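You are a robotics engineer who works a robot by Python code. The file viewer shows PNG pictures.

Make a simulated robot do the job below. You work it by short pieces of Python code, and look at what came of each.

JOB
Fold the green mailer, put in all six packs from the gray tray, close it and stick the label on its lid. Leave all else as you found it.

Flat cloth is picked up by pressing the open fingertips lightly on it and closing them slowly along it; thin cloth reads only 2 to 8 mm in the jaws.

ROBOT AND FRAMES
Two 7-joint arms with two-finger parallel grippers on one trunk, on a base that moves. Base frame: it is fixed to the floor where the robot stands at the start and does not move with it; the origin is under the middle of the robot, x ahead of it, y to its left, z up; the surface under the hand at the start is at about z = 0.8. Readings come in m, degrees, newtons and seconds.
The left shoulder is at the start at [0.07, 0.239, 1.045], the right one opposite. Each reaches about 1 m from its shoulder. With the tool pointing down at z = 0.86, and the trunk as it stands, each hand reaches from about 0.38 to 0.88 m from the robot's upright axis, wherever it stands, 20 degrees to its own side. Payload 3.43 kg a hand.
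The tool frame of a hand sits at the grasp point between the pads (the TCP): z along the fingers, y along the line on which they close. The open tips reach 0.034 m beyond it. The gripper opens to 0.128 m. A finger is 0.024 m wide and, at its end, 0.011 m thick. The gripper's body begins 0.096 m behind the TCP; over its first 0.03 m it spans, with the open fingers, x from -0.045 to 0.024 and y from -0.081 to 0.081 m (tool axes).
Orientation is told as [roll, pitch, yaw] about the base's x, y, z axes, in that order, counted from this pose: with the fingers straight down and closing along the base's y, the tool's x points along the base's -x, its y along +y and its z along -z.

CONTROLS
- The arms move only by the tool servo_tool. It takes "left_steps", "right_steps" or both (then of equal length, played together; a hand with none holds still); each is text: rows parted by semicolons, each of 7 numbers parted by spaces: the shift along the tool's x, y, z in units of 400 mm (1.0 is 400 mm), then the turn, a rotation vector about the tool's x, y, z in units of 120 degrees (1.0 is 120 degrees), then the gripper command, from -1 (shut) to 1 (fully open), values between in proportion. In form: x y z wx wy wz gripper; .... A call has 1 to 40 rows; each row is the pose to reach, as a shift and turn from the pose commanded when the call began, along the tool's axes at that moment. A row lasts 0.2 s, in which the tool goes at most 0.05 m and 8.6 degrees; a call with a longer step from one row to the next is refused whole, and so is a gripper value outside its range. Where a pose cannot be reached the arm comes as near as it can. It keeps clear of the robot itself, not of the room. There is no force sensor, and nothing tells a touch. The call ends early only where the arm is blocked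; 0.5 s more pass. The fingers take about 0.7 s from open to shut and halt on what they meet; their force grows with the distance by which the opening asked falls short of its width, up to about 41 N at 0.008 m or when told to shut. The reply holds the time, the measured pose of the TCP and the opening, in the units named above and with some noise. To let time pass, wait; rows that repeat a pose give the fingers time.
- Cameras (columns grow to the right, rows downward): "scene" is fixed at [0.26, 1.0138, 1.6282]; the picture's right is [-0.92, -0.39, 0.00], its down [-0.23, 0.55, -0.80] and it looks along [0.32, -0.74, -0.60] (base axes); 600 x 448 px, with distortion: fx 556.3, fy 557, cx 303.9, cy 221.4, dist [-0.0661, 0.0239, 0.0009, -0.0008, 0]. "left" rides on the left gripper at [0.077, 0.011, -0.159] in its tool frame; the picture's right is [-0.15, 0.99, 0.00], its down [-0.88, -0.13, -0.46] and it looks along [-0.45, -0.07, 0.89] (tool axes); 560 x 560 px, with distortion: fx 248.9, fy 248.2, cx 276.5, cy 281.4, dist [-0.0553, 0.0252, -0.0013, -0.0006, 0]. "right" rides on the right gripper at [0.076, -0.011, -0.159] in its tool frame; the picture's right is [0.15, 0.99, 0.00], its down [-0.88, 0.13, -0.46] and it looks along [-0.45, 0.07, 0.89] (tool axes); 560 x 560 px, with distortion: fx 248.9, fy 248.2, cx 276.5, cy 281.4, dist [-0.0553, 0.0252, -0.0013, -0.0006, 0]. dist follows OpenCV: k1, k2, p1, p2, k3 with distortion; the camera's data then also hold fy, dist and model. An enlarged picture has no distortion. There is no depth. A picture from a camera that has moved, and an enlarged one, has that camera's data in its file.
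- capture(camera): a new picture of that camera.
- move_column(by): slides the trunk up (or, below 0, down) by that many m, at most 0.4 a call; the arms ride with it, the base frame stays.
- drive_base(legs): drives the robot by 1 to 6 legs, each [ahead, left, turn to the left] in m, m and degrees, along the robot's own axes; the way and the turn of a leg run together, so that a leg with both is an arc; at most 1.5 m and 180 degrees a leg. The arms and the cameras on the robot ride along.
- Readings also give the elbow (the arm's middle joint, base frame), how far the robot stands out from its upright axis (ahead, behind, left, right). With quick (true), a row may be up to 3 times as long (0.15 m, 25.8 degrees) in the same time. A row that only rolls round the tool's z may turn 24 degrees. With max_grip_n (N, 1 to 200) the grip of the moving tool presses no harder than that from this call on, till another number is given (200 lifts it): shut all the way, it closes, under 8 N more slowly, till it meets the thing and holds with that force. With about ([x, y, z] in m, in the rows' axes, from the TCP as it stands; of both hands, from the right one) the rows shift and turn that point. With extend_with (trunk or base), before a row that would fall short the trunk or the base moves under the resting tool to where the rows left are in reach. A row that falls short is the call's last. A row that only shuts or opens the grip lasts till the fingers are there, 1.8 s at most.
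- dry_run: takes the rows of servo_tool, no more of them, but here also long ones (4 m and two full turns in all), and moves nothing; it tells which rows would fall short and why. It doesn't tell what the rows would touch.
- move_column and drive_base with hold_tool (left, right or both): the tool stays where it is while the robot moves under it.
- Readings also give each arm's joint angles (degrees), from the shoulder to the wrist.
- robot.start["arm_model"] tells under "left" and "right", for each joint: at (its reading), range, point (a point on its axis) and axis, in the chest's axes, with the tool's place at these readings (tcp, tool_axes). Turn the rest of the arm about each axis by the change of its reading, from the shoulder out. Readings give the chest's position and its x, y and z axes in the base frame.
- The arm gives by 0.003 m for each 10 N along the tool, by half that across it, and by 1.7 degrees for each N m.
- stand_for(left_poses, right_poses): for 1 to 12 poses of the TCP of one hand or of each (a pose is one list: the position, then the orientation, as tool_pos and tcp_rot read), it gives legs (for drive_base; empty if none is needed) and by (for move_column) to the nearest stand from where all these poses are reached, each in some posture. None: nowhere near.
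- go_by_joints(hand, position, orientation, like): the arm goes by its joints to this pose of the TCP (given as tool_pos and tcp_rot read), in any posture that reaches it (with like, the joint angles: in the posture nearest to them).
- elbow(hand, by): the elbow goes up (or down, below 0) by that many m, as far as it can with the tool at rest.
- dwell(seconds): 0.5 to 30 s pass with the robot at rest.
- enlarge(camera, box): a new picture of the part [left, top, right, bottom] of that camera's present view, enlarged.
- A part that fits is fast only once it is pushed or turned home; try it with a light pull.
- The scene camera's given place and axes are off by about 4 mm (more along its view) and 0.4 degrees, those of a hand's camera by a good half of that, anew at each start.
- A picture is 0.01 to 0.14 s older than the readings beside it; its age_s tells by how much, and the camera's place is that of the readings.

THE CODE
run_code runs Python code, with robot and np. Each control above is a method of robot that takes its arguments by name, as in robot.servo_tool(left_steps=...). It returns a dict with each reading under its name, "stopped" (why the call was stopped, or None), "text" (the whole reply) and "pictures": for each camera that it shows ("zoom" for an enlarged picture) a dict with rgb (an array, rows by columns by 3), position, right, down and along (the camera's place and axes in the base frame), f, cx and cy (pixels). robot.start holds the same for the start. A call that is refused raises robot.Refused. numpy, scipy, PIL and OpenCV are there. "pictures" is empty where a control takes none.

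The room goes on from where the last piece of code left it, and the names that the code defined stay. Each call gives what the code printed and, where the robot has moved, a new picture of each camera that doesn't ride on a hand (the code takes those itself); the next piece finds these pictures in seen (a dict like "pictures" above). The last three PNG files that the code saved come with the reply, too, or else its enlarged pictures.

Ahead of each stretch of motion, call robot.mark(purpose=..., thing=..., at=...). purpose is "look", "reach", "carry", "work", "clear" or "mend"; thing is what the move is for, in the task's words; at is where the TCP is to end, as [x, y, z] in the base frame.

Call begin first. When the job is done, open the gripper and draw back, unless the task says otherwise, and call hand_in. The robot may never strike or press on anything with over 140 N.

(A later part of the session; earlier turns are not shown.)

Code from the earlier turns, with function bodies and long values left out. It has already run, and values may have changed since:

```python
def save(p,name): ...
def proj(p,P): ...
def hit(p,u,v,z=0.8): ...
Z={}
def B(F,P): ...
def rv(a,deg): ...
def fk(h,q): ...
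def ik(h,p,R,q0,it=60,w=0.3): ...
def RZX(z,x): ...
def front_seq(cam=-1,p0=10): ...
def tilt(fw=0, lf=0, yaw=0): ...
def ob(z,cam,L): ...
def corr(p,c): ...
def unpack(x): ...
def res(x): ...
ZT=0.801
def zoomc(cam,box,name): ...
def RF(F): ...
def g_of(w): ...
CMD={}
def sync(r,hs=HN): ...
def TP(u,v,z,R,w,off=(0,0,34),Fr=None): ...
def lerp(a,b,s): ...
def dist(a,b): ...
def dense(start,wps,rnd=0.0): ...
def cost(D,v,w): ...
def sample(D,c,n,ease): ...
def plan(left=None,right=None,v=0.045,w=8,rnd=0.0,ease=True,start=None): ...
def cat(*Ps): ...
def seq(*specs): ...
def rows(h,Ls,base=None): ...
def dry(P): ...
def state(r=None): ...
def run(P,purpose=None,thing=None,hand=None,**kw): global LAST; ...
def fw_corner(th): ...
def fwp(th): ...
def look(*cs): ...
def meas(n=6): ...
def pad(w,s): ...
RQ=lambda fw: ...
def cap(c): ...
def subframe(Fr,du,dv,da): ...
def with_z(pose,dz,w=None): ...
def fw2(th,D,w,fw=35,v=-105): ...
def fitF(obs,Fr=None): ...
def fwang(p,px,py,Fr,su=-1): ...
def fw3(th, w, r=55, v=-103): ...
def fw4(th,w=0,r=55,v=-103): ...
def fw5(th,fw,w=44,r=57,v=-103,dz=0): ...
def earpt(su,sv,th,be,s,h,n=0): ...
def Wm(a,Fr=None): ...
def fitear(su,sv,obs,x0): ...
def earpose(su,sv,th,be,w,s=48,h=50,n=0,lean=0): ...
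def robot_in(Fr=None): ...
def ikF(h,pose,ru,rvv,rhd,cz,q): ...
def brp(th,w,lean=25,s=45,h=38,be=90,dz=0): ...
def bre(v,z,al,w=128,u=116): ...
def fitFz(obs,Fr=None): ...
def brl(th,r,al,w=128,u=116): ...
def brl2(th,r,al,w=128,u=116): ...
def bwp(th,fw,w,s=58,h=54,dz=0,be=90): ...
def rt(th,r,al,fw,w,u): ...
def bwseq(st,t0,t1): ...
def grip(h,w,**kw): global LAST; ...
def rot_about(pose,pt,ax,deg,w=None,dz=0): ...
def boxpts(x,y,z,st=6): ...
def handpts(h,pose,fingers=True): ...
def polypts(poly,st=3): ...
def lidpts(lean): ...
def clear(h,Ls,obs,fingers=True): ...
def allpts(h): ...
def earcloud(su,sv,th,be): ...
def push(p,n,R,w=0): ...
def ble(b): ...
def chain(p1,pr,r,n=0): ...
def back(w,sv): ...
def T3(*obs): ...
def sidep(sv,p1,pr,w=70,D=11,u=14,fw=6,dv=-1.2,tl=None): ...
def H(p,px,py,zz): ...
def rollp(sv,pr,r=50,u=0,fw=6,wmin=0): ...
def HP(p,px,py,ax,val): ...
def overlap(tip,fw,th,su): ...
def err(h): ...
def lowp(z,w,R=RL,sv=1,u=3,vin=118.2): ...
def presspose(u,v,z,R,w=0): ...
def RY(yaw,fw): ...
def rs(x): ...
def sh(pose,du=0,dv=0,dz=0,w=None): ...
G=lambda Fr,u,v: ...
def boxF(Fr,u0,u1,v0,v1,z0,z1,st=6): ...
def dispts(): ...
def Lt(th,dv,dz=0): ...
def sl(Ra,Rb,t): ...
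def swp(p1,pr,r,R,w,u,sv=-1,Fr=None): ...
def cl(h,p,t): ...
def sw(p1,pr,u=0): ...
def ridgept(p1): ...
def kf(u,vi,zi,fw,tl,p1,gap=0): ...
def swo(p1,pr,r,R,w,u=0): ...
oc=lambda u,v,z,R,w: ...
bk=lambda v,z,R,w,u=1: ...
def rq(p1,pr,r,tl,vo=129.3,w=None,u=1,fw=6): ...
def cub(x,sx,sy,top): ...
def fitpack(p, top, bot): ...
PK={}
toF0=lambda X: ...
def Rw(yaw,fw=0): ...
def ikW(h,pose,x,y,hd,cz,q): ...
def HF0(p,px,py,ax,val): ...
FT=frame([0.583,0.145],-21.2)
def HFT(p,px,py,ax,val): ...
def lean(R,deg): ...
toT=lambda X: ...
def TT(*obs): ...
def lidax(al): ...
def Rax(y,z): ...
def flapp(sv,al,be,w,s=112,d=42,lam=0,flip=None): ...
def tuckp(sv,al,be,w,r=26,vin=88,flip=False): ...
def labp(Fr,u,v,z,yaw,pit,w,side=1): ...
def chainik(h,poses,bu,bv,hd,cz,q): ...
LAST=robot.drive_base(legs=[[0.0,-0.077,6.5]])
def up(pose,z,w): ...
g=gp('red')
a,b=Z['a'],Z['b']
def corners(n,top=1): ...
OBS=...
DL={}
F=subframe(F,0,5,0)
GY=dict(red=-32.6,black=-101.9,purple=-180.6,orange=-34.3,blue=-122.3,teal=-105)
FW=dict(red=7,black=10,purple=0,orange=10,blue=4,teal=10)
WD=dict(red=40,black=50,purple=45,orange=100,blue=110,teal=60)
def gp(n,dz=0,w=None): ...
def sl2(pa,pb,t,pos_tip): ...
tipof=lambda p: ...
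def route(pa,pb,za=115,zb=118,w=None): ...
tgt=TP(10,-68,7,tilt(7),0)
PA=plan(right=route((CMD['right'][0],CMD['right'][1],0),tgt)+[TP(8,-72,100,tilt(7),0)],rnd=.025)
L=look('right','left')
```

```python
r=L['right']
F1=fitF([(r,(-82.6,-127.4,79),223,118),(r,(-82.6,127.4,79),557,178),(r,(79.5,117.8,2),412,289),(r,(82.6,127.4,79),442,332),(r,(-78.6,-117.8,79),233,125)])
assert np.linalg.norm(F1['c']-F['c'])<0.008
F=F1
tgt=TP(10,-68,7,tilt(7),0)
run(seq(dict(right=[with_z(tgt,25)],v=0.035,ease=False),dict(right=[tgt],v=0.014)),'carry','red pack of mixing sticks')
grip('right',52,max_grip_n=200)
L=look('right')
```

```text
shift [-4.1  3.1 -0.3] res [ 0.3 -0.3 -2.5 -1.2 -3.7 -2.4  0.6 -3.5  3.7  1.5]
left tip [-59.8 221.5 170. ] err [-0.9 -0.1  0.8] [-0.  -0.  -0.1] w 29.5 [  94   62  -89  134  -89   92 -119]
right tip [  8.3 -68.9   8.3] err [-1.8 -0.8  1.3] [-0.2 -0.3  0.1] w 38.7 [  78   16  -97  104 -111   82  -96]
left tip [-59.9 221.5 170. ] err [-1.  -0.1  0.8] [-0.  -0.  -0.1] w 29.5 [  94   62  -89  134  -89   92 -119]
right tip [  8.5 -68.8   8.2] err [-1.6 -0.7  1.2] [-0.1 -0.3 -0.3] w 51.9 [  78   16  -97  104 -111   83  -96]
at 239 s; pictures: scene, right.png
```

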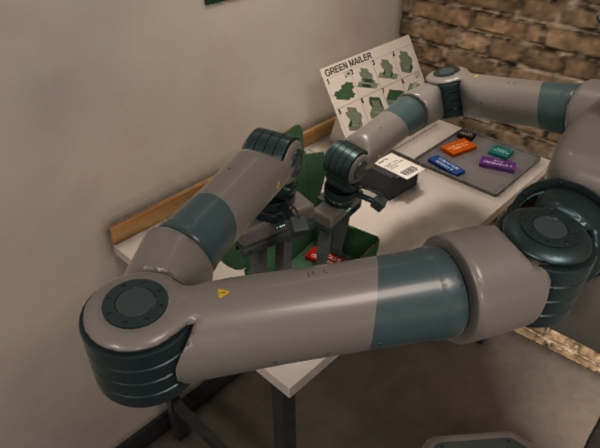

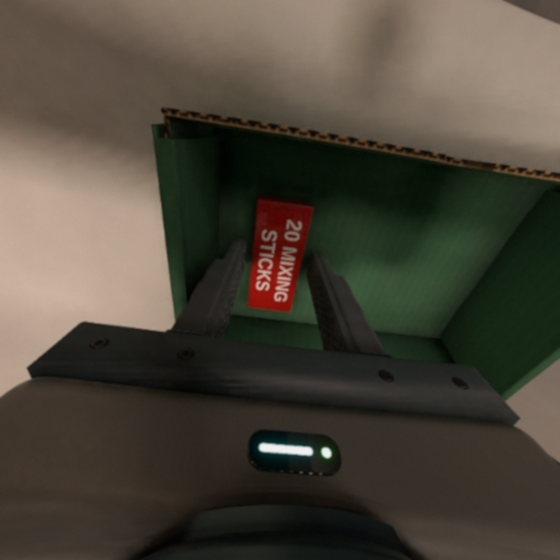

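```python
S=cap('scene');print('card foot',HFT(S,361,168,2,0),HFT(S,438,125,2,0))
def obs(): return dict(D=dispts(),lid=lidpts(4),wall=boxF(FT,-400,450,-852,-851,0,500,10),card=boxF(FT,232,233,-810,-350,0,300,10))
OB=obs()
def back_to(n,zlook=60):
    pa=CMD['right'];pb=gp(n);ta,tb=tipof(pa),tipof(pb);d=tb-ta;d[2]=0;e=d/np.linalg.norm(d)
    o=lambda t,pos:(lambda q:(q[0],q[1],pa[2]+(pb[2]-pa[2])*t))(sl2(pa,pb,t,pos))
    return [o(0,np.r_[ta[:2],ZT+0.095]),o(0.04,np.r_[(ta+0.06*e-0.015*F['u'][:])[:2],ZT+0.125]),o(0.92,np.r_[(tb-0.08*e)[:2],ZT+0.112]),gp(n,zlook)]
PA=plan(right=back_to('black',55),rnd=.02)
dry(PA);clear('right',PA['right']+[gp('black')],OB)
```

```text
card foot [ 237.  -402.6    0. ] [ 231.  -792.6    0. ]
21 rows: every row is in reach
right {'D': (42.6, 'fing', 10), 'lid': (32.5, 'block', 0), 'wall': (33.0, 'block', 21), 'card': (36.6, 'body', 21)}
at 239 s; pictures: scene
```

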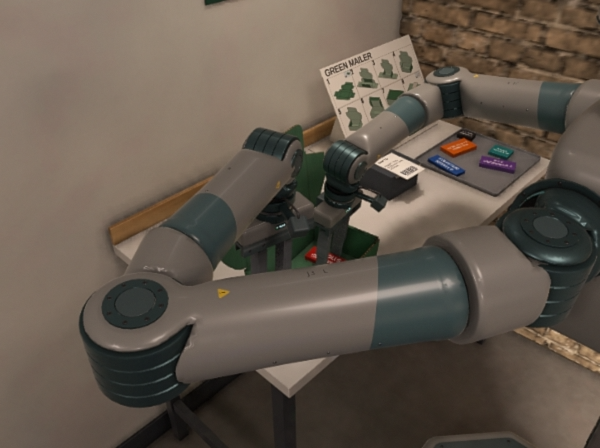

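```python
def elb(P,h='right'):
    x,y,hd=LAST['robot x, y, heading'];q=np.array(LAST[h+'_joint angles']);o=[]
    for p in P:
        r=ikW(h,p,x,y,hd,LAST['chest position'][2],q);q=r[0];o.append((toT(r[3][3])[1],r[2],r[1]))
    o=np.array(o);print('elbow v min',o[:,0].min(),'margin',round(o[:,1].min()),'err',round(o[:,2].max(),3));return o[:,0].min()
assert elb(PA['right']+[gp('black')])>-760
run(PA,'reach','black pack of mixer balls')
print('elbow',toT(np.array(LAST['right_elbow'])))
L=look('right');zoomc('right',[200,130,380,310],'a')
print(np.round([proj(Z['a'],c)[0] for c in corners('black')]))
```

```text
elbow v min -687.0 margin 26 err 0.0
left tip [-60.5 218.4 170.9] err [-1.7 -3.2  1.7] [ 0.1 -0.  -0.1] w 29.5 [  94   62  -89  134  -88   92 -120]
right tip [ -20.9 -823.1   61.8] err [ 0.6 -0.9  1.2] [ 0.2  0.1 -0. ] w 64.8 [  81   66  -90   58  -99   79 -102]
elbow [-225. -669.]
[[334. 284.]
 [310. 387.]
 [163. 366.]
 [173. 261.]]
at 245 s; pictures: scene, right.png, a.png
```

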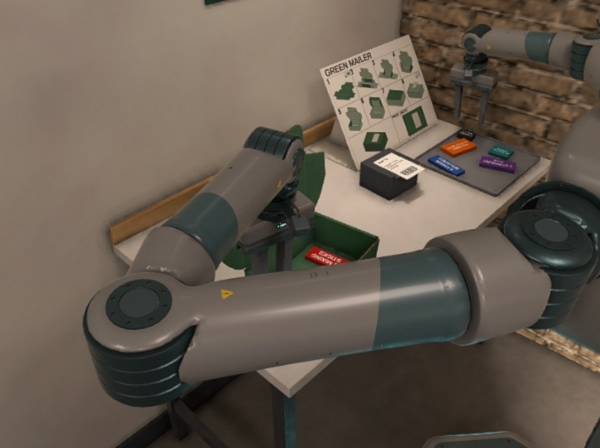

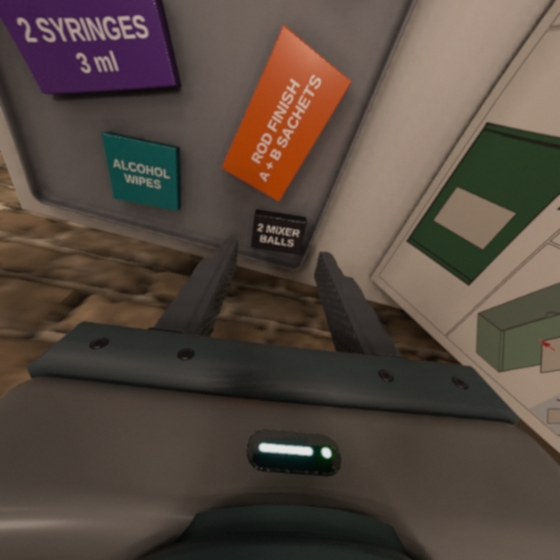

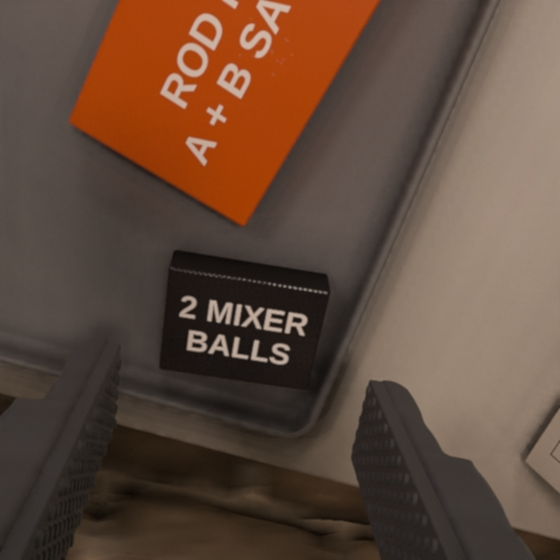

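```python
a=Z['a']
C=np.array([hit(a,*q,0.8175) for q in [(171,267),(329,293),(309,389),(159,367)]]);print([toT(c).tolist() for c in C],np.round(C.mean(0)[:2]*1e3-PK['black'][:2],1))
print('rim top',[toT(hit(a,*q,0.816)).tolist() for q in [(493,0),(400,225),(322,412)]])
print('rim foot',[toT(hit(a,*q,0.804)).tolist() for q in [(468,20),(400,180),(345,315)]])
zoomc('right',[280,190,335,280],'b');zoomc('scene',[450,120,486,148],'s')
```

```text
[[88.0, -762.0], [136.0, -755.0], [143.0, -789.0], [93.0, -797.0]] [-1. -1.]
rim top [[147.0, -671.0], [149.0, -730.0], [151.0, -797.0]]
rim foot [[146.0, -677.0], [146.0, -721.0], [147.0, -766.0]]
at 245 s; pictures: b.png, s.png
```

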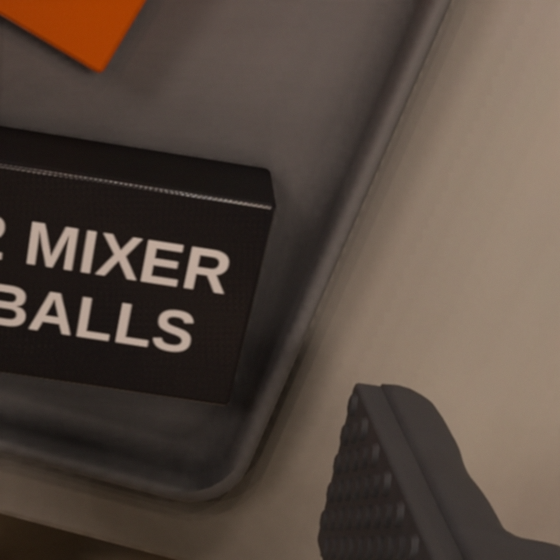

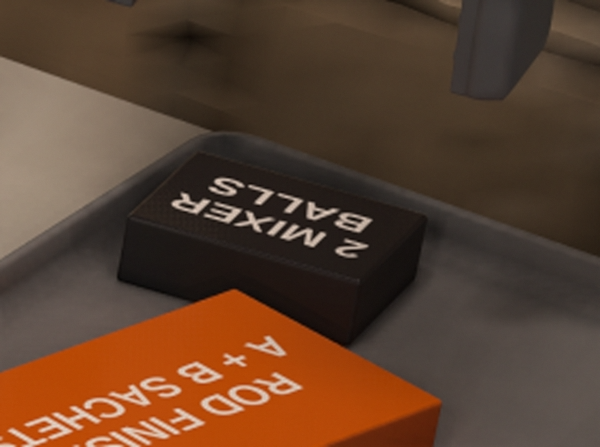

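```python
s,b=Z['s'],Z['b']
print('pack top far-left',TT((s,131,218),(b,273,208)),'far-right',TT((s,197,152),(b,229,403)),'bottom far-left',TT((s,117,280),(b,270,170)))
print('rim corner',TT((s,222,133),(b,222,490)))
zoomc('scene',[470,178,510,208],'s2');zoomc('scene',[440,160,480,190],'s3')
```

```text
pack top far-left (array([ 136.9, -755. ,   16.9]), np.float64(3.7)) far-right (array([ 142.4, -788.9,   17.5]), np.float64(3.3)) bottom far-left (array([ 137.2, -754.6,    2.9]), np.float64(3.5))
rim corner (array([ 148.3, -808.7,   12.6]), np.float64(0.3))
at 245 s; pictures: s2.png, s3.png
```

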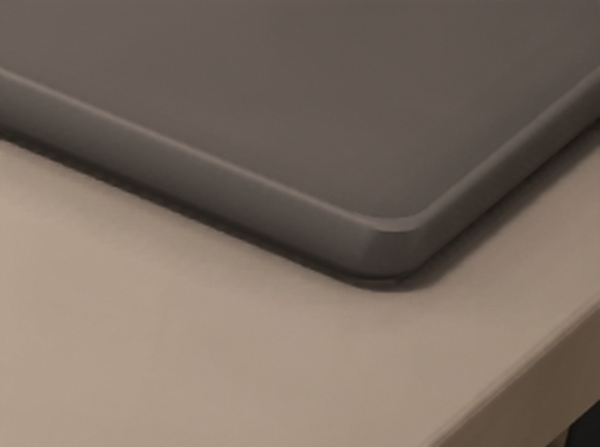

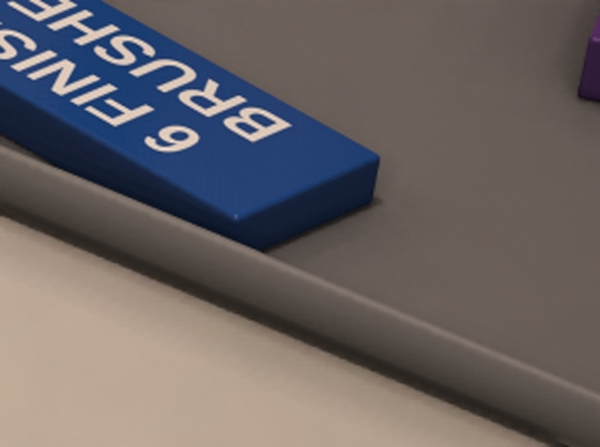

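```python
PK['black'][:2]+=[-1,-1];FW['black']=6
ex=np.array([np.cos(np.radians(PK['black'][2])),np.sin(np.radians(PK['black'][2])),0]);ey=np.array([-ex[1],ex[0],0])
def bp(du,z,w=65): g=gp('black',z-5.6,w);return (g[0]+(du*ex+2*ey)/1e3,g[1],g[2])
clear('right',[bp(-3,13.3),bp(-20,6)],OB)
run(seq(dict(right=[bp(-3,28)],v=0.03,ease=False),dict(right=[bp(-3,13.3),bp(-19.5,13.3)],v=0.007,rnd=0.001)),'reach','black pack of mixer balls')
zoomc('right',[200,170,360,330],'a');zoomc('scene',[450,115,490,148],'s')
```

```text
right {'D': (229.0, 'cam', 1), 'lid': (515.5, 'cam', 0), 'wall': (20.6, 'block', 1), 'card': (39.1, 'body', 0)}
left tip [-60.4 218.4 170.9] err [-1.6 -3.2  1.7] [ 0.1 -0.   0. ] w 29.5 [  94   62  -89  134  -88   92 -120]
right tip [ -42.3 -821.7   13. ] err [-0.7 -0.3 -0.3] [ 0.1 -0.1 -0.1] w 64.8 [  76   67  -88   56  -94   75 -106]
at 246 s; pictures: scene, a.png, s.png
```

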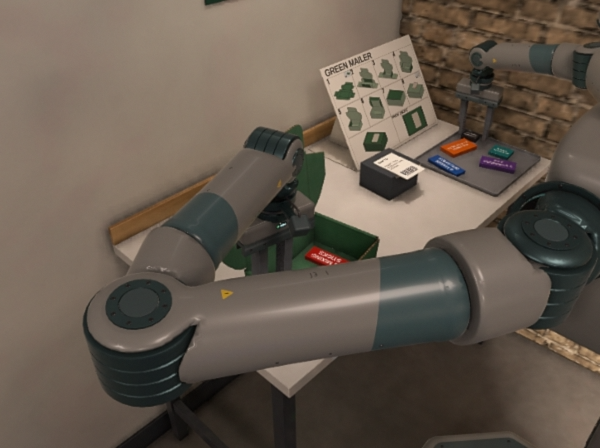

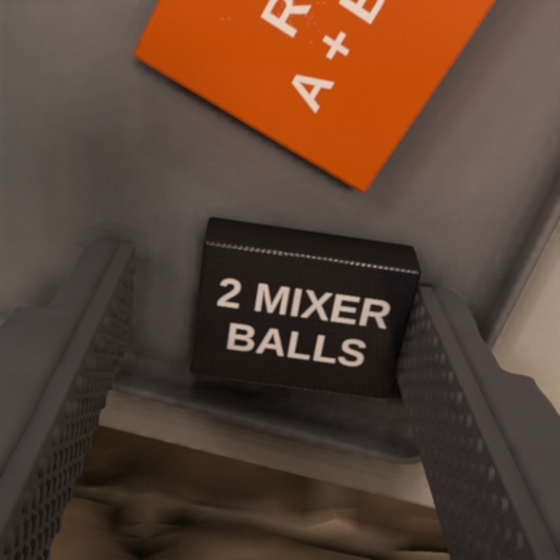

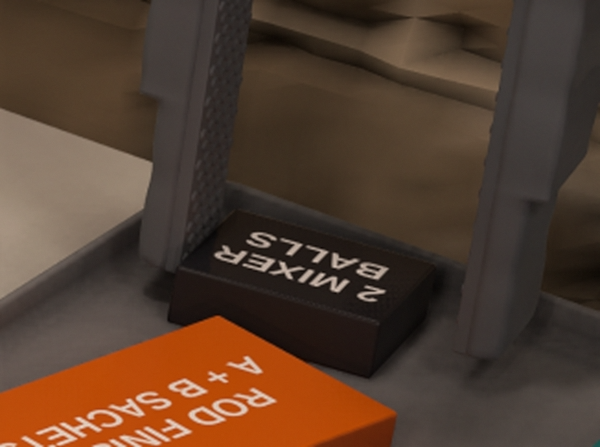

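```python
run(plan(right=[bp(-20,6.3)],v=0.012),'reach','black pack of mixer balls')
grip('right',0,max_grip_n=16)
assert abs(LAST['right_grip_width']-0.049)<0.004
def carry(n,tgt,wopen,thing):
    c=(CMD['right'][0],CMD['right'][1],0)
    PA=seq(dict(right=route(c,tgt)+[(tgt[0]+[0,0,0.098-(tipof(tgt)[2]-ZT)],tgt[1],0),with_z(tgt,22)],rnd=.02,ease=True),dict(right=[tgt],v=0.014))
    clear('right',PA['right'],dict(OB,L=allpts('left')));assert elb(PA['right'])>-765;dry(PA);return PA
PA=carry('black',TP(10,-63,18,tilt(6),0),58,'')
print([np.round((B(F,tipof(p))-[0,0,ZT])*1e3).tolist() for p in PA['right'][-12:]])
```

```text
left tip [-60.6 218.3 171. ] err [-1.8 -3.3  1.8] [ 0.1 -0.  -0.1] w 29.5 [  94   62  -89  134  -88   92 -120]
right tip [ -41.7 -821.6    6.2] err [ 0.4 -0.3 -0.1] [ 0.2 -0.1 -0.1] w 64.8 [  75   66  -88   56  -94   74 -106]
left tip [-60.6 218.5 170.9] err [-1.7 -3.1  1.7] [ 0.1 -0.   0. ] w 29.5 [  94   62  -89  134  -88   92 -120]
right tip [ -41.9 -821.9    6.2] err [ 0.3 -0.6 -0.1] [ 0.3 -0.   0. ] w 49.0 [  75   66  -88   55  -94   75 -106]
right {'D': (41.2, 'fing', 9), 'lid': (27.6, 'block', 23), 'wall': (29.4, 'block', 0), 'card': (56.7, 'body', 0), 'L': (125.6, 'body', 18)}
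elbow v min -696.0 margin 29 err 0.0
24 rows: every row is in reach
[[-7.0, -315.0, 117.0], [-4.0, -271.0, 117.0], [-1.0, -226.0, 117.0], [2.0, -182.0, 118.0], [5.0, -138.0, 118.0], [8.0, -95.0, 111.0], [10.0, -63.0, 84.0], [10.0, -63.0, 51.0], [10.0, -63.0, 40.0], [10.0, -63.0, 30.0], [10.0, -63.0, 21.0], [10.0, -63.0, 18.0]]
at 249 s; pictures: scene
```

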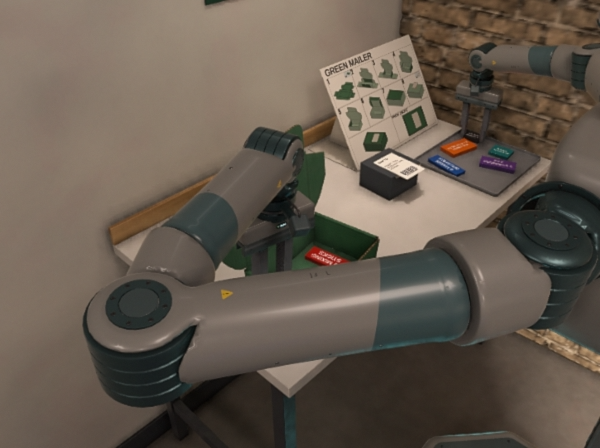

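```python
run(PA,'carry','black pack of mixer balls')
grip('right',59,max_grip_n=200)
L=look('right')
PA=plan(right=back_to('purple',60),rnd=.02)
dry(PA);clear('right',PA['right']+[gp('purple')],OB);elb(PA['right']+[gp('purple')])
```

```text
left tip [-59.5 222.1 169.9] err [-0.6  0.6  0.7] [0. 0. 0.] w 29.5 [  95   62  -90  134  -89   91 -119]
right tip [  9.3 -61.   20. ] err [-0.7  1.9  2. ] [ 0.1 -0.  -0.1] w 49.0 [  78   15  -95  103 -109   84  -97]
left tip [-59.6 222.  169.9] err [-0.7  0.5  0.7] [-0.  -0.  -0.1] w 29.5 [  95   62  -90  134  -89   91 -119]
right tip [  8.2 -64.1  19. ] err [-1.8 -1.2  1. ] [ 0.1 -0.1 -0. ] w 59.0 [  78   15  -95  103 -109   84  -97]
25 rows: every row is in reach
right {'D': (45.6, 'fing', 14), 'lid': (30.7, 'block', 0), 'wall': (85.5, 'body', 24), 'card': (169.6, 'cam', 23)}
elbow v min -732.0 margin 18 err 0.0
at 256 s; pictures: scene, right.png
```

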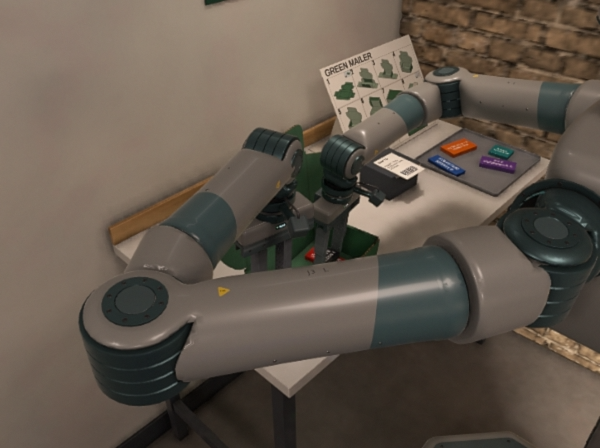

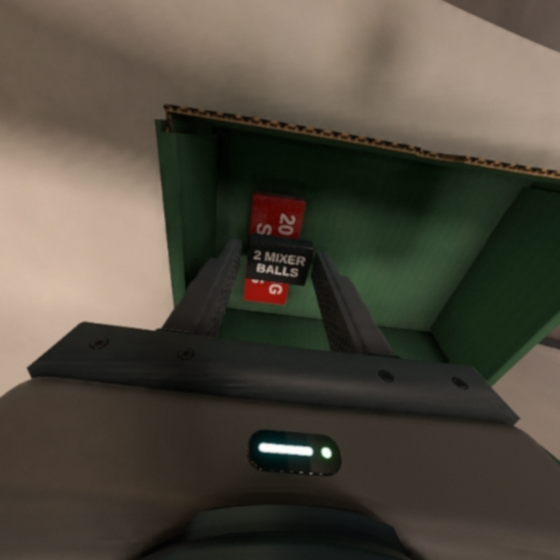

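```python
GY['purple']=-0.6
PB=plan(right=back_to('purple',60)+[gp('purple')],rnd=.02)
dry(PB);clear('right',PB['right'],OB);elb(PB['right'])
```

```text
20 rows: right hand would fall short: row 16, 17, 18, 19, 20 (row 16: joint 7 at its end (1 is at the shoulder); short by 0.02 m and 1.0 degrees; another posture of the arm reaches the last pose; with extend_with the robot looks for a place from which the rows are in reach)
right {'D': (51.8, 'fing', 9), 'lid': (30.6, 'block', 0), 'wall': (85.5, 'body', 18), 'card': (187.7, 'block', 8)}
elbow v min -731.0 margin 0 err 0.074
at 256 s; pictures: scene
```

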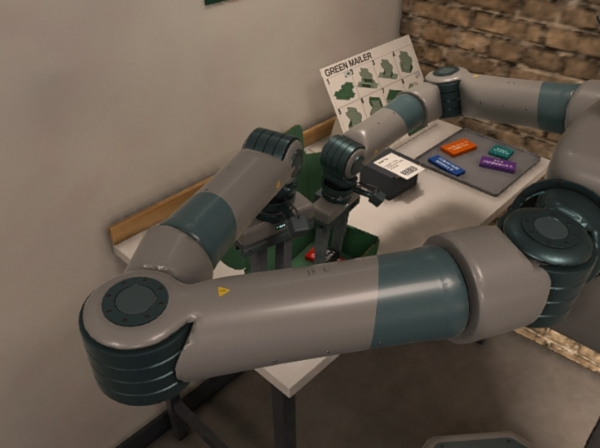

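```python
GY['purple']=-90.6;WD['purple']=100;FW['purple']=4
PA=plan(right=back_to('purple',55),rnd=.02)
dry(PA);clear('right',PA['right']+[gp('purple')],OB);assert elb(PA['right']+[gp('purple')])>-750
run(PA,'reach','purple pack of syringes')
print('elbow',toT(np.array(LAST['right_elbow'])))
L=look('right');zoomc('right',[140,100,420,380],'a')
print(np.round([proj(Z['a'],c)[0] for c in corners('purple')]))
```

```text
18 rows: every row is in reach
right {'D': (44.1, 'fing', 11), 'lid': (30.7, 'block', 0), 'wall': (108.0, 'block', 17), 'card': (190.6, 'body', 13)}
elbow v min -732.0 margin 17 err 0.0
left tip [-60.7 219.8 170.7] err [-1.9 -1.8  1.5] [ 0.1 -0.  -0.1] w 29.5 [  94   62  -90  134  -89   91 -120]
right tip [-165.1 -702.8   60.9] err [-0.7  0.4  0.3] [ 0.4 -0.   0. ] w 114.1 [ 74  88 -86 102 -97  78 -93]
elbow [-380. -730.]
[[382. 251.]
 [361. 333.]
 [174. 308.]
 [177. 221.]]
at 260 s; pictures: scene, right.png, a.png
```

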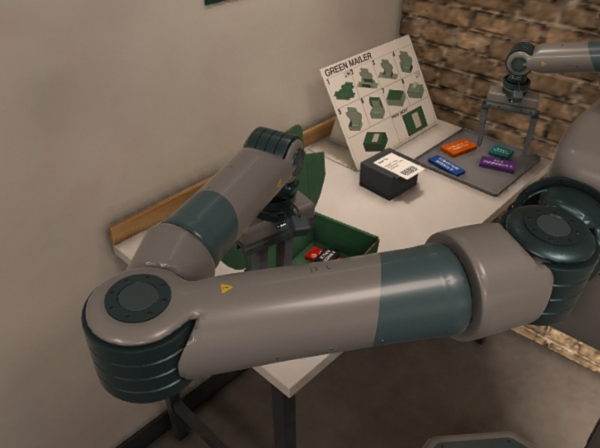

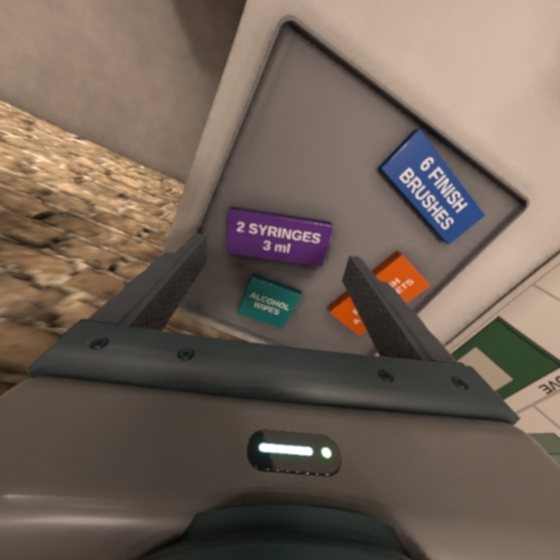

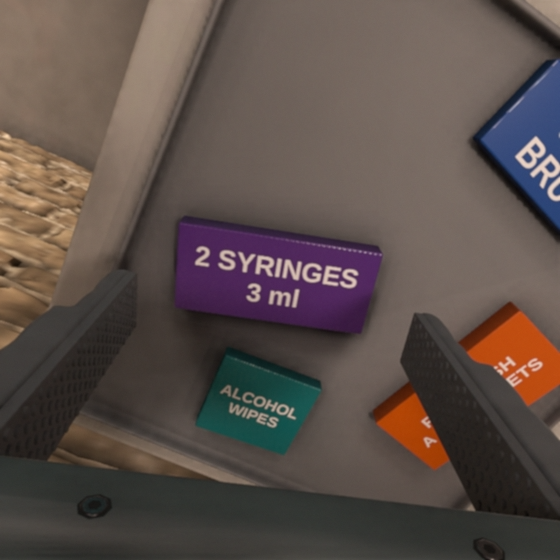

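```python
a=Z['a'];rim=[toT(hit(a,*q,0.814)) for q in [(217,0),(168,145),(126,265)]];print(rim)
assert max(r[0] for r in rim)<-115
e_=np.array([np.cos(np.radians(PK['purple'][2])),np.sin(np.radians(PK['purple'][2])),0])
g=lambda dz:(lambda q:(q[0]+0.002*e_,q[1],q[2]))(gp('purple',dz,112))
run(seq(dict(right=[g(22)],v=0.03,ease=False),dict(right=[g(0.5)],v=0.012)),'reach','purple pack of syringes')
assert err('right')[2]<3.5
grip('right',0,max_grip_n=16)
assert abs(LAST['right_grip_width']-0.099)<0.004
PA=carry('purple',TP(-24,36,7,tilt(4),0),0,'')
print([np.round((B(F,tipof(p))-[0,0,ZT])*1e3).tolist() for p in PA['right'][-9:]])
```

```text
[array([-120., -591.]), array([-117., -649.]), array([-114., -711.])]
Traceback (most recent call last):
  File "code203", line 2, in <module>
    assert max(r[0] for r in rim)<-115
           ^^^^^^^^^^^^^^^^^^^^^^^^^^^
AssertionError
at 260 s; pictures: none, as the robot has not moved
```

```python
e_=np.array([np.cos(np.radians(PK['purple'][2])),np.sin(np.radians(PK['purple'][2])),0])
g=lambda dz:(lambda q:(q[0]+0.002*e_,q[1],q[2]))(gp('purple',dz,111))
run(seq(dict(right=[g(22)],v=0.03,ease=False),dict(right=[g(0.5)],v=0.012)),'reach','purple pack of syringes')
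assert err('right')[2]<3.5
grip('right',0,max_grip_n=16)
assert abs(LAST['right_grip_width']-0.099)<0.004
PA=carry('purple',TP(-24,36,7,tilt(4),0),0,'')
print([np.round((B(F,tipof(p))-[0,0,ZT])*1e3).tolist() for p in PA['right'][-9:]])
clear('right',[(p[0],p[1],0.112) for p in PA['right']],dict(OB,L=allpts('left')))
```

```text
left tip [-60.8 219.8 170.8] err [-2.  -1.8  1.6] [ 0.1 -0.   0. ] w 29.5 [  94   62  -90  134  -89   91 -120]
right tip [-162.2 -703.8    7.4] err [ 0.  -0.9  1.3] [ 0.2 -0.2  0. ] w 111.2 [ 69  86 -89  99 -99  70 -92]
left tip [-60.7 219.8 170.7] err [-1.9 -1.8  1.5] [ 0.1 -0.  -0.1] w 29.5 [  94   62  -90  134  -89   91 -120]
right tip [-161.9 -703.6    7.5] err [ 0.5 -0.7  1.4] [0.2 0.  0. ] w 98.1 [ 69  86 -89  99 -99  70 -92]
right {'D': (66.2, 'fing', 7), 'lid': (55.4, 'block', 23), 'wall': (118.4, 'block', 0), 'card': (194.5, 'body', 0), 'L': (38.9, 'body', 18)}
elbow v min -731.0 margin 15 err 0.0
24 rows: every row is in reach
[[-44.0, -71.0, 118.0], [-36.0, -28.0, 118.0], [-28.0, 14.0, 107.0], [-24.0, 36.0, 73.0], [-24.0, 36.0, 40.0], [-24.0, 36.0, 29.0], [-24.0, 36.0, 19.0], [-24.0, 36.0, 10.0], [-24.0, 36.0, 7.0]]
right {'D': (45.0, 'fing', 6), 'lid': (55.4, 'block', 23), 'wall': (118.4, 'block', 0), 'card': (194.5, 'body', 0), 'L': (38.9, 'body', 18)}
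at 263 s; pictures: scene
```

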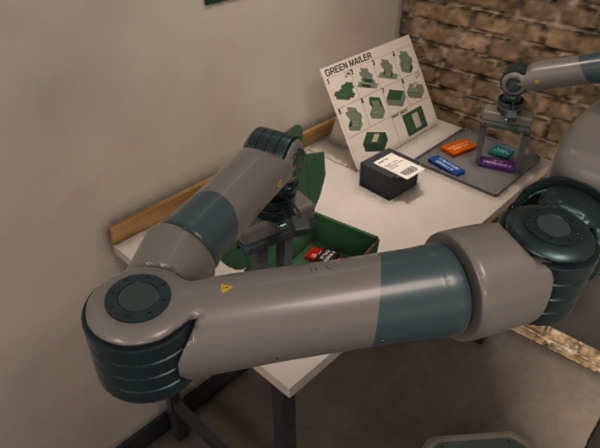

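```python
run(PA,'carry','purple pack of syringes')
grip('right',109,max_grip_n=200)
L=look('right');save(L['right'],'in.png')
PA=plan(right=back_to('blue',55),rnd=.02)
dry(PA);clear('right',PA['right']+[gp('blue')],OB);assert elb(PA['right']+[gp('blue')])>-750
```

```text
left tip [-59.3 222.  170.6] err [-0.4  0.4  1.4] [-0.  -0.  -0.1] w 29.5 [  92   62  -89  134  -90   92 -119]
right tip [-25.1  34.9   8.4] err [-1.2 -1.2  1.4] [ 0.1 -0.1 -0. ] w 98.1 [  77    3  -97   97 -108   84  -90]
left tip [-59.2 222.1 170.5] err [-0.3  0.5  1.3] [-0.  -0.  -0.1] w 29.5 [  92   62  -89  134  -90   92 -119]
right tip [-25.   34.9   8.4] err [-1.  -1.1  1.4] [-0.  0. -0.] w 108.8 [  77    2  -97   97 -108   84  -90]
19 rows: every row is in reach
right {'D': (40.1, 'fing', 14), 'lid': (58.5, 'block', 0), 'wall': (220.4, 'block', 18), 'card': (86.2, 'body', 18)}
elbow v min -685.0 margin 24 err 0.0
at 269 s; pictures: scene, right.png, in.png
```

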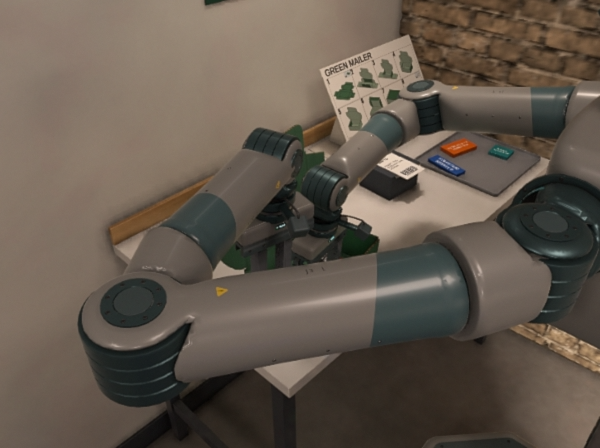

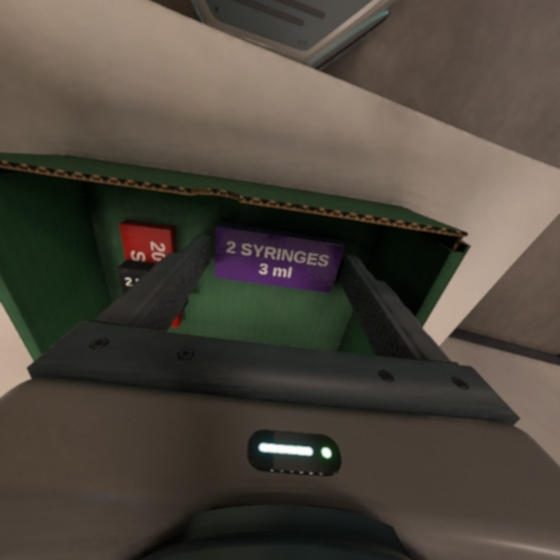

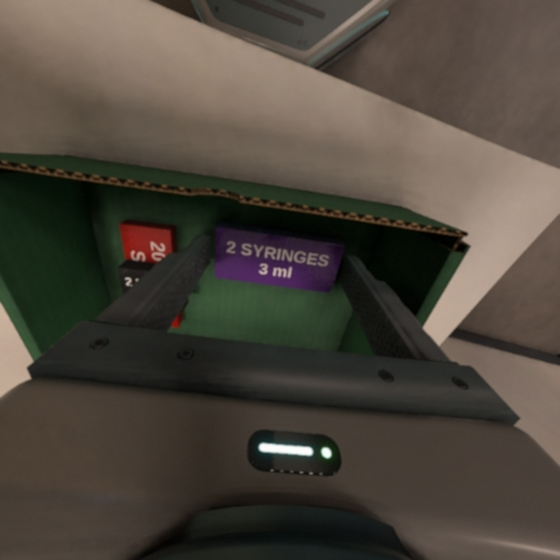

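```python
run(PA,'reach','blue pack of brushes')
L=look('right');zoomc('right',[140,100,420,380],'a')
print(np.round([proj(Z['a'],c)[0] for c in corners('blue')]))
```

```text
left tip [-59.  220.  170.4] err [-0.2 -1.6  1.2] [ 0.1 -0.  -0.1] w 29.5 [  92   62  -89  134  -91   91 -119]
right tip [ -44.2 -613.4   60.6] err [-1.1 -1.4 -0. ] [ 0.1 -0.1  0.2] w 123.6 [ 75  69 -85  94 -99  84 -50]
[[392. 251.]
 [372. 323.]
 [168. 295.]
 [171. 219.]]
at 275 s; pictures: scene, right.png, a.png
```

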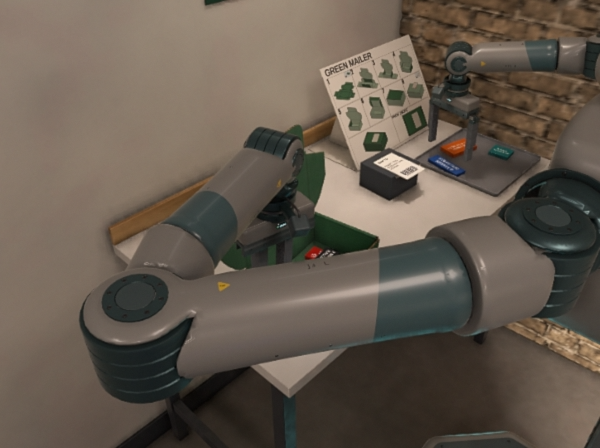

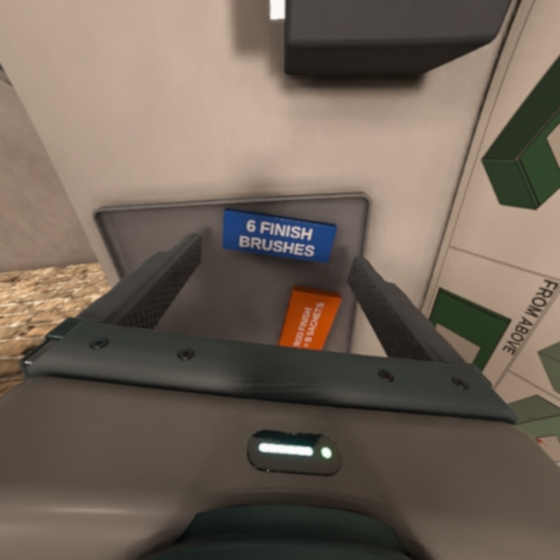

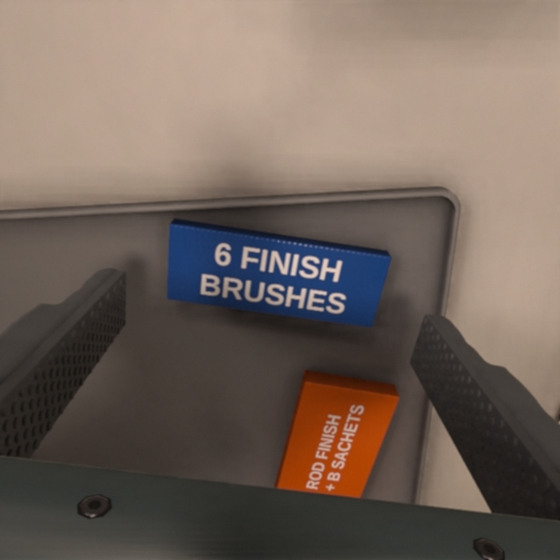

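```python
PK['blue'][:2]+=[-1,-2]
run(seq(dict(right=[gp('blue',22)],v=0.03,ease=False),dict(right=[gp('blue',-0.7)],v=0.012)),'reach','blue pack of brushes')
assert err('right')[2]<3.5
grip('right',0,max_grip_n=16)
assert abs(LAST['right_grip_width']-0.109)<0.004
PA=carry('blue',TP(-24,36,18,tilt(4),0),0,'')
run(PA,'carry','blue pack of brushes')
grip('right',118,max_grip_n=200)
L=look('right')
PA=plan(right=back_to('teal',55),rnd=.02)
dry(PA)
PA=plan(right=back_to('orange',55),rnd=.02)
dry(PA);clear('right',PA['right']+[gp('orange')],OB);elb(PA['right']+[gp('orange')])
```

```text
left tip [-59.1 220.  170.4] err [-0.3 -1.6  1.2] [ 0.1 -0.  -0.1] w 29.5 [  92   62  -89  134  -91   91 -119]
right tip [ -44.1 -615.     6.4] err [-0.3 -0.8  1.5] [ 0.1 -0.   0.2] w 123.6 [  70   68  -86   92 -101   78  -51]
left tip [-59.  220.  170.4] err [-0.2 -1.6  1.2] [ 0.1 -0.  -0.1] w 29.5 [  92   62  -89  134  -91   91 -119]
right tip [ -44.1 -615.2    5.1] err [-0.4 -1.1  0.2] [0.2 0.  0.2] w 108.0 [  70   67  -86   91 -101   78  -51]
right {'D': (40.7, 'fing', 4), 'lid': (56.2, 'block', 21), 'wall': (227.3, 'block', 0), 'card': (88.3, 'body', 0), 'L': (31.2, 'body', 16)}
elbow v min -683.0 margin 24 err 0.0
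22 rows: every row is in reach
left tip [-59.  221.7 169.7] err [-0.1  0.2  0.5] [-0.  -0.  -0.1] w 29.5 [  92   62  -89  134  -91   91 -119]
right tip [-23.6  35.   19.2] err [ 0.3 -1.   1.2] [ 0.1 -0.1 -0.2] w 108.0 [  76    3  -95   97 -109   86  -90]
left tip [-58.9 221.9 169.7] err [-0.1  0.3  0.5] [-0.  -0.  -0.1] w 29.5 [  92   62  -89  134  -91   91 -119]
right tip [-23.8  34.9  19.2] err [ 0.2 -1.   1.2] [-0.1 -0.   0.2] w 117.6 [  76    3  -95   97 -108   86  -91]
22 rows: every row is in reach
21 rows: every row is in reach
right {'D': (38.5, 'fing', 14), 'lid': (59.2, 'block', 0), 'wall': (85.1, 'body', 20), 'card': (98.2, 'block', 21)}
elbow v min -707.0 margin 17 err 0.0
at 284 s; pictures: scene, right.png
```

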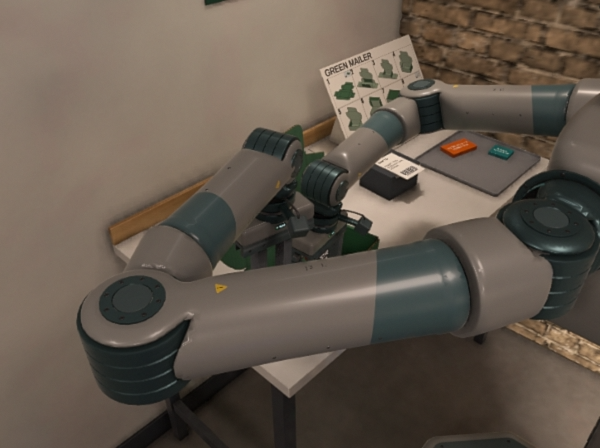

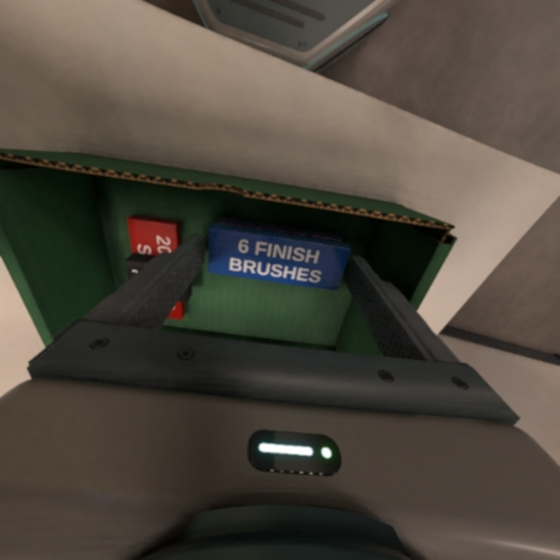

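```python
run(PA,'reach','orange pack of sachets')
L=look('right');zoomc('right',[140,100,420,380],'a')
print(np.round([proj(Z['a'],c)[0] for c in corners('orange')]),np.round([proj(Z['a'],c)[0] for c in corners('teal')]))
```

```text
left tip [-59.9 219.9 170.6] err [-1.1 -1.8  1.4] [ 0.1 -0.  -0.1] w 29.5 [  92   62  -89  134  -91   91 -119]
right tip [ -32.7 -731.5   61.6] err [ 0.2 -0.3  1. ] [-0.1  0.  -0. ] w 114.8 [  77   75  -88   83  -96   70 -155]
[[392. 231.]
 [363. 328.]
 [178. 303.]
 [181. 200.]] [[170. 103.]
 [ 47. 131.]
 [-31. -47.]
 [114. -89.]]
at 289 s; pictures: scene, right.png, a.png
```

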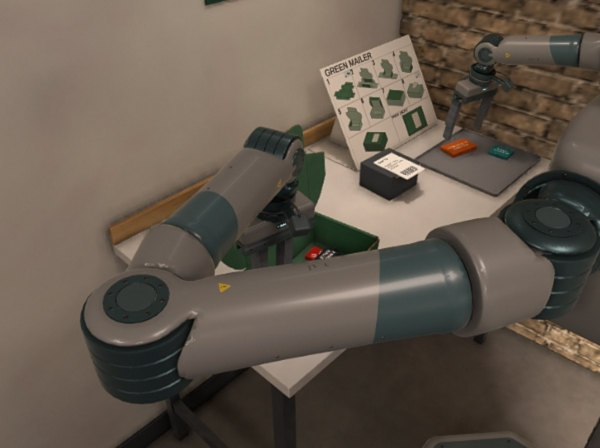

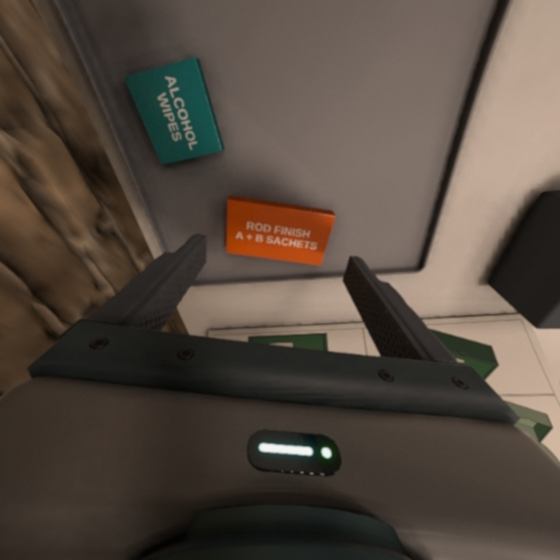

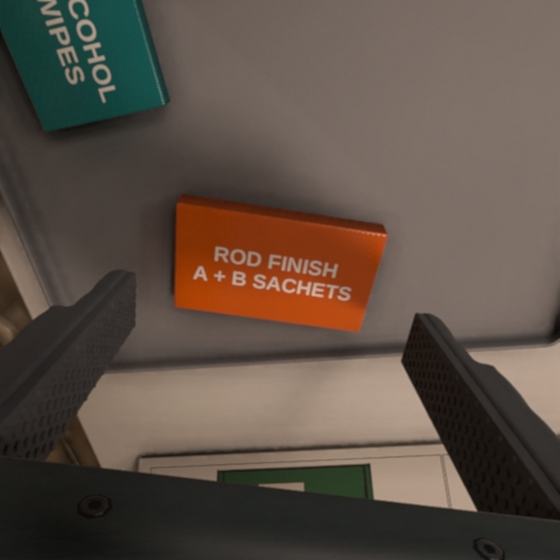

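```python
PK['orange'][:2]+=[0,-2];PK['teal'][:2]+=[0,-1.5]
run(seq(dict(right=[gp('orange',22)],v=0.03,ease=False),dict(right=[gp('orange',0.7)],v=0.012)),'reach','orange pack of sachets')
assert err('right')[2]<3.5
grip('right',0,max_grip_n=16)
assert abs(LAST['right_grip_width']-0.099)<0.004
PA=carry('orange',TP(36,38,7,tilt(10),0),0,'')
print([np.round((B(F,tipof(p))-[0,0,ZT])*1e3).tolist() for p in PA['right'][-11:]])
clear('right',[(p[0],p[1],0.11) for p in PA['right']],dict(OB,L=allpts('left')))
```

```text
left tip [-59.8 219.8 170.9] err [-1.1 -1.8  1.6] [ 0.  -0.2  0. ] w 29.5 [  92   62  -89  134  -90   91 -120]
right tip [ -32.6 -735.4    6.9] err [-0.1 -2.3  0.6] [ 0.  0. -0.] w 114.8 [  75   74  -94   80  -95   63 -156]
left tip [-60.  220.  170.5] err [-1.1 -1.6  1.3] [0.  0.1 0. ] w 29.5 [  92   62  -89  134  -90   91 -120]
right tip [ -33.8 -732.7    6.1] err [-1.2  0.4 -0.2] [ 0.1  0.3 -0.2] w 99.2 [  75   73  -94   80  -95   63 -156]
right {'D': (39.9, 'fing', 7), 'lid': (11.6, 'block', 24), 'wall': (92.5, 'body', 0), 'card': (98.3, 'block', 0), 'L': (51.9, 'wrist', 21)}
elbow v min -707.0 margin 18 err 0.0
25 rows: every row is in reach
[[19.0, -152.0, 117.0], [23.0, -109.0, 118.0], [27.0, -66.0, 118.0], [31.0, -23.0, 118.0], [34.0, 18.0, 106.0], [36.0, 38.0, 72.0], [36.0, 38.0, 40.0], [36.0, 38.0, 29.0], [36.0, 38.0, 19.0], [36.0, 38.0, 10.0], [36.0, 38.0, 7.0]]
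right {'D': (39.8, 'fing', 6), 'lid': (11.6, 'block', 24), 'wall': (92.5, 'body', 0), 'card': (98.3, 'block', 0), 'L': (51.9, 'wrist', 21)}
at 292 s; pictures: scene
```

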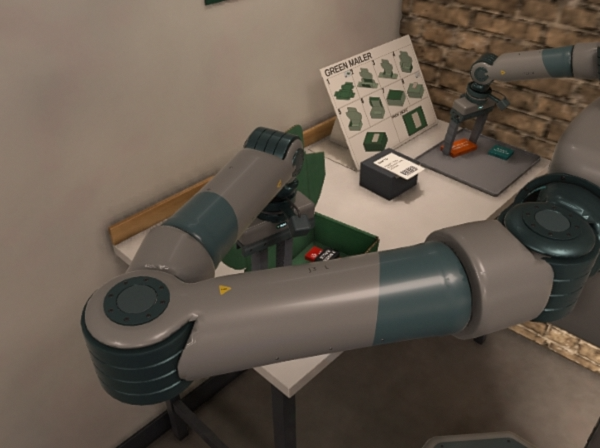

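```python
run(PA,'carry','orange pack of sachets')
grip('right',109,max_grip_n=200)
L=look('right');save(L['right'],'in.png')
FW['teal']=10
PA=plan(right=back_to('teal',55),rnd=.02)
dry(PA);clear('right',PA['right']+[gp('teal')],OB);assert elb(PA['right']+[gp('teal')])>-750
run(PA,'reach','teal pack of wipes')
L=look('right');zoomc('right',[180,130,380,330],'a')
print(np.round([proj(Z['a'],c)[0] for c in corners('teal')]))
```

```text
left tip [-59.  221.5 169.9] err [-0.1 -0.   0.7] [-0.1  0.1 -0. ] w 29.5 [  92   62  -89  134  -90   92 -119]
right tip [35.9 36.2  8.5] err [-0.1 -1.9  1.5] [ 0.2 -0.1 -0.1] w 99.2 [  78    2  -97   91 -113   82  -94]
left tip [-58.9 221.6 169.9] err [-0.1  0.1  0.7] [-0.1 -0.1  0.1] w 29.5 [  92   62  -89  134  -90   92 -119]
right tip [35.4 35.3  7.9] err [-0.6 -2.8  0.9] [ 0.1 -0.  -0.1] w 109.2 [  78    2  -97   91 -113   82  -94]
22 rows: every row is in reach
right {'D': (40.1, 'fing', 13), 'lid': (14.8, 'block', 0), 'wall': (50.2, 'block', 22), 'card': (163.9, 'body', 18)}
elbow v min -727.0 margin 18 err 0.0
left tip [-59.  220.4 171.3] err [-0.1 -1.1  2.1] [-0.1  0.  -0. ] w 29.5 [  92   62  -89  134  -90   91 -120]
right tip [-147.7 -789.8   61.1] err [-0.3 -5.   0.5] [ 0.3  0.1 -0. ] w 76.0 [  79   84  -92   88 -101   77  -87]
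[[379. 217.]
 [344. 359.]
 [188. 337.]
 [200. 190.]]
at 304 s; pictures: scene, in.png, right.png, a.png
```

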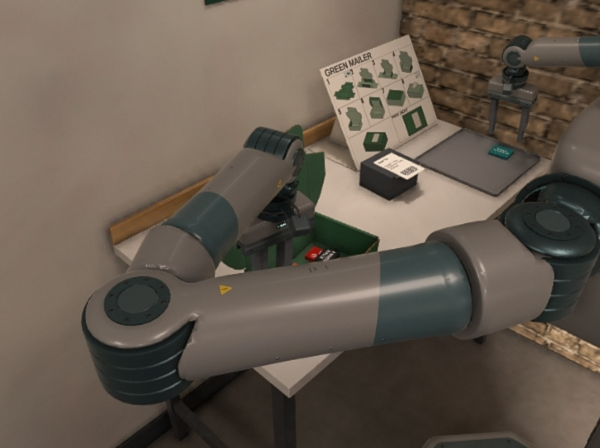

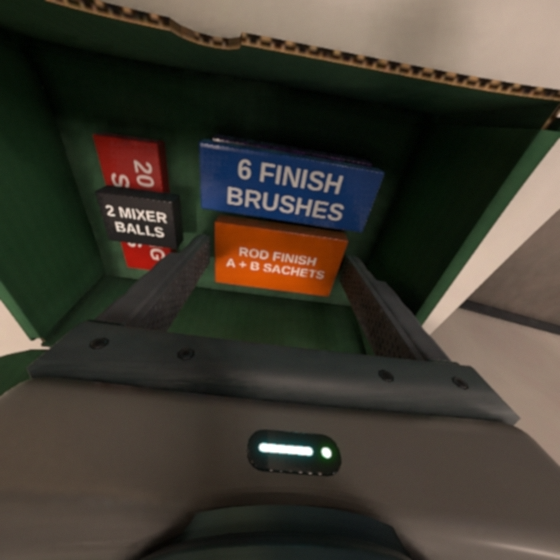

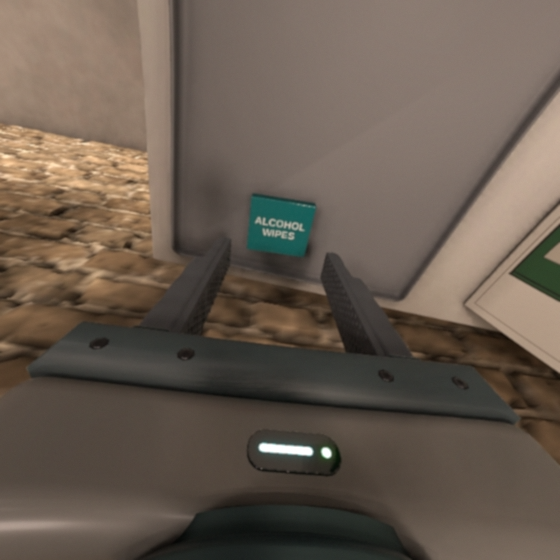

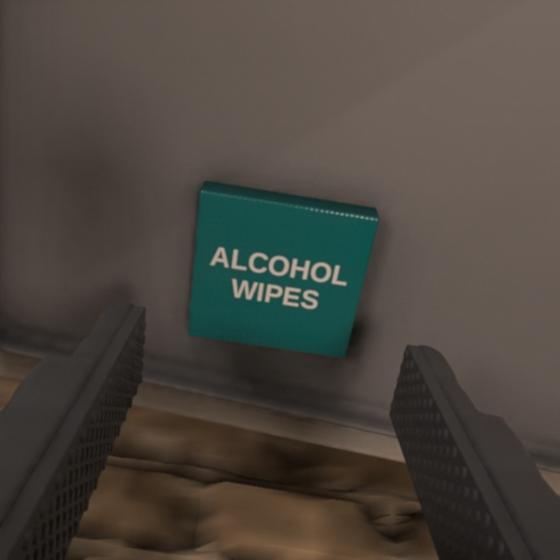

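```python
run(seq(dict(right=[gp('teal',22)],v=0.03,ease=False),dict(right=[gp('teal',0)],v=0.012)),'reach','teal pack of wipes')
assert err('right')[2]<4
grip('right',0,max_grip_n=16)
assert abs(LAST['right_grip_width']-0.059)<0.004
PA=carry('teal',TP(35,37,18.5,tilt(10),0),0,'')
run(PA,'carry','teal pack of wipes')
grip('right',72,max_grip_n=200)
L=look('right');zoomc('scene',[405,110,550,215],'s')
```

```text
left tip [-59.  220.4 171.4] err [-0.1 -1.1  2.2] [-0.1  0.   0.1] w 29.5 [  92   62  -89  134  -90   91 -120]
right tip [-147.8 -787.3    5.8] err [-0.5 -2.4  0.2] [ 0.2  0.1 -0.1] w 76.0 [  73   82  -94   86 -101   70  -86]
left tip [-59.  220.5 171.4] err [-0.1 -1.   2.2] [-0.1  0.  -0. ] w 29.5 [  92   62  -89  134  -90   91 -120]
right tip [-147.3 -787.3    5.7] err [ 0.  -2.4  0.1] [ 0.2  0.1 -0.1] w 58.5 [  73   82  -94   86 -101   70  -86]
right {'D': (45.1, 'fing', 9), 'lid': (13.5, 'block', 25), 'wall': (58.7, 'block', 0), 'card': (165.8, 'body', 3), 'L': (52.2, 'wrist', 23)}
elbow v min -728.0 margin 19 err 0.0
26 rows: every row is in reach
left tip [-58.2 222.6 169.2] err [0.7 1.2 0. ] [-0.2  0.1 -0. ] w 29.5 [  92   62  -89  134  -90   92 -119]
right tip [34.8 34.7 19.4] err [-0.1 -2.2  0.9] [-0.2  0.2 -0.2] w 58.5 [  79    2  -97   92 -112   83  -94]
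left tip [-58.3 222.8 169.2] err [0.6 1.4 0. ] [-0.2  0.1 -0. ] w 29.5 [  92   62  -89  134  -90   92 -119]
right tip [34.9 34.7 19.2] err [-0.3 -2.3  0.7] [ 0.1 -0.3 -0.2] w 71.7 [  79    2  -97   92 -112   82  -94]
at 314 s; pictures: scene, right.png, s.png
```

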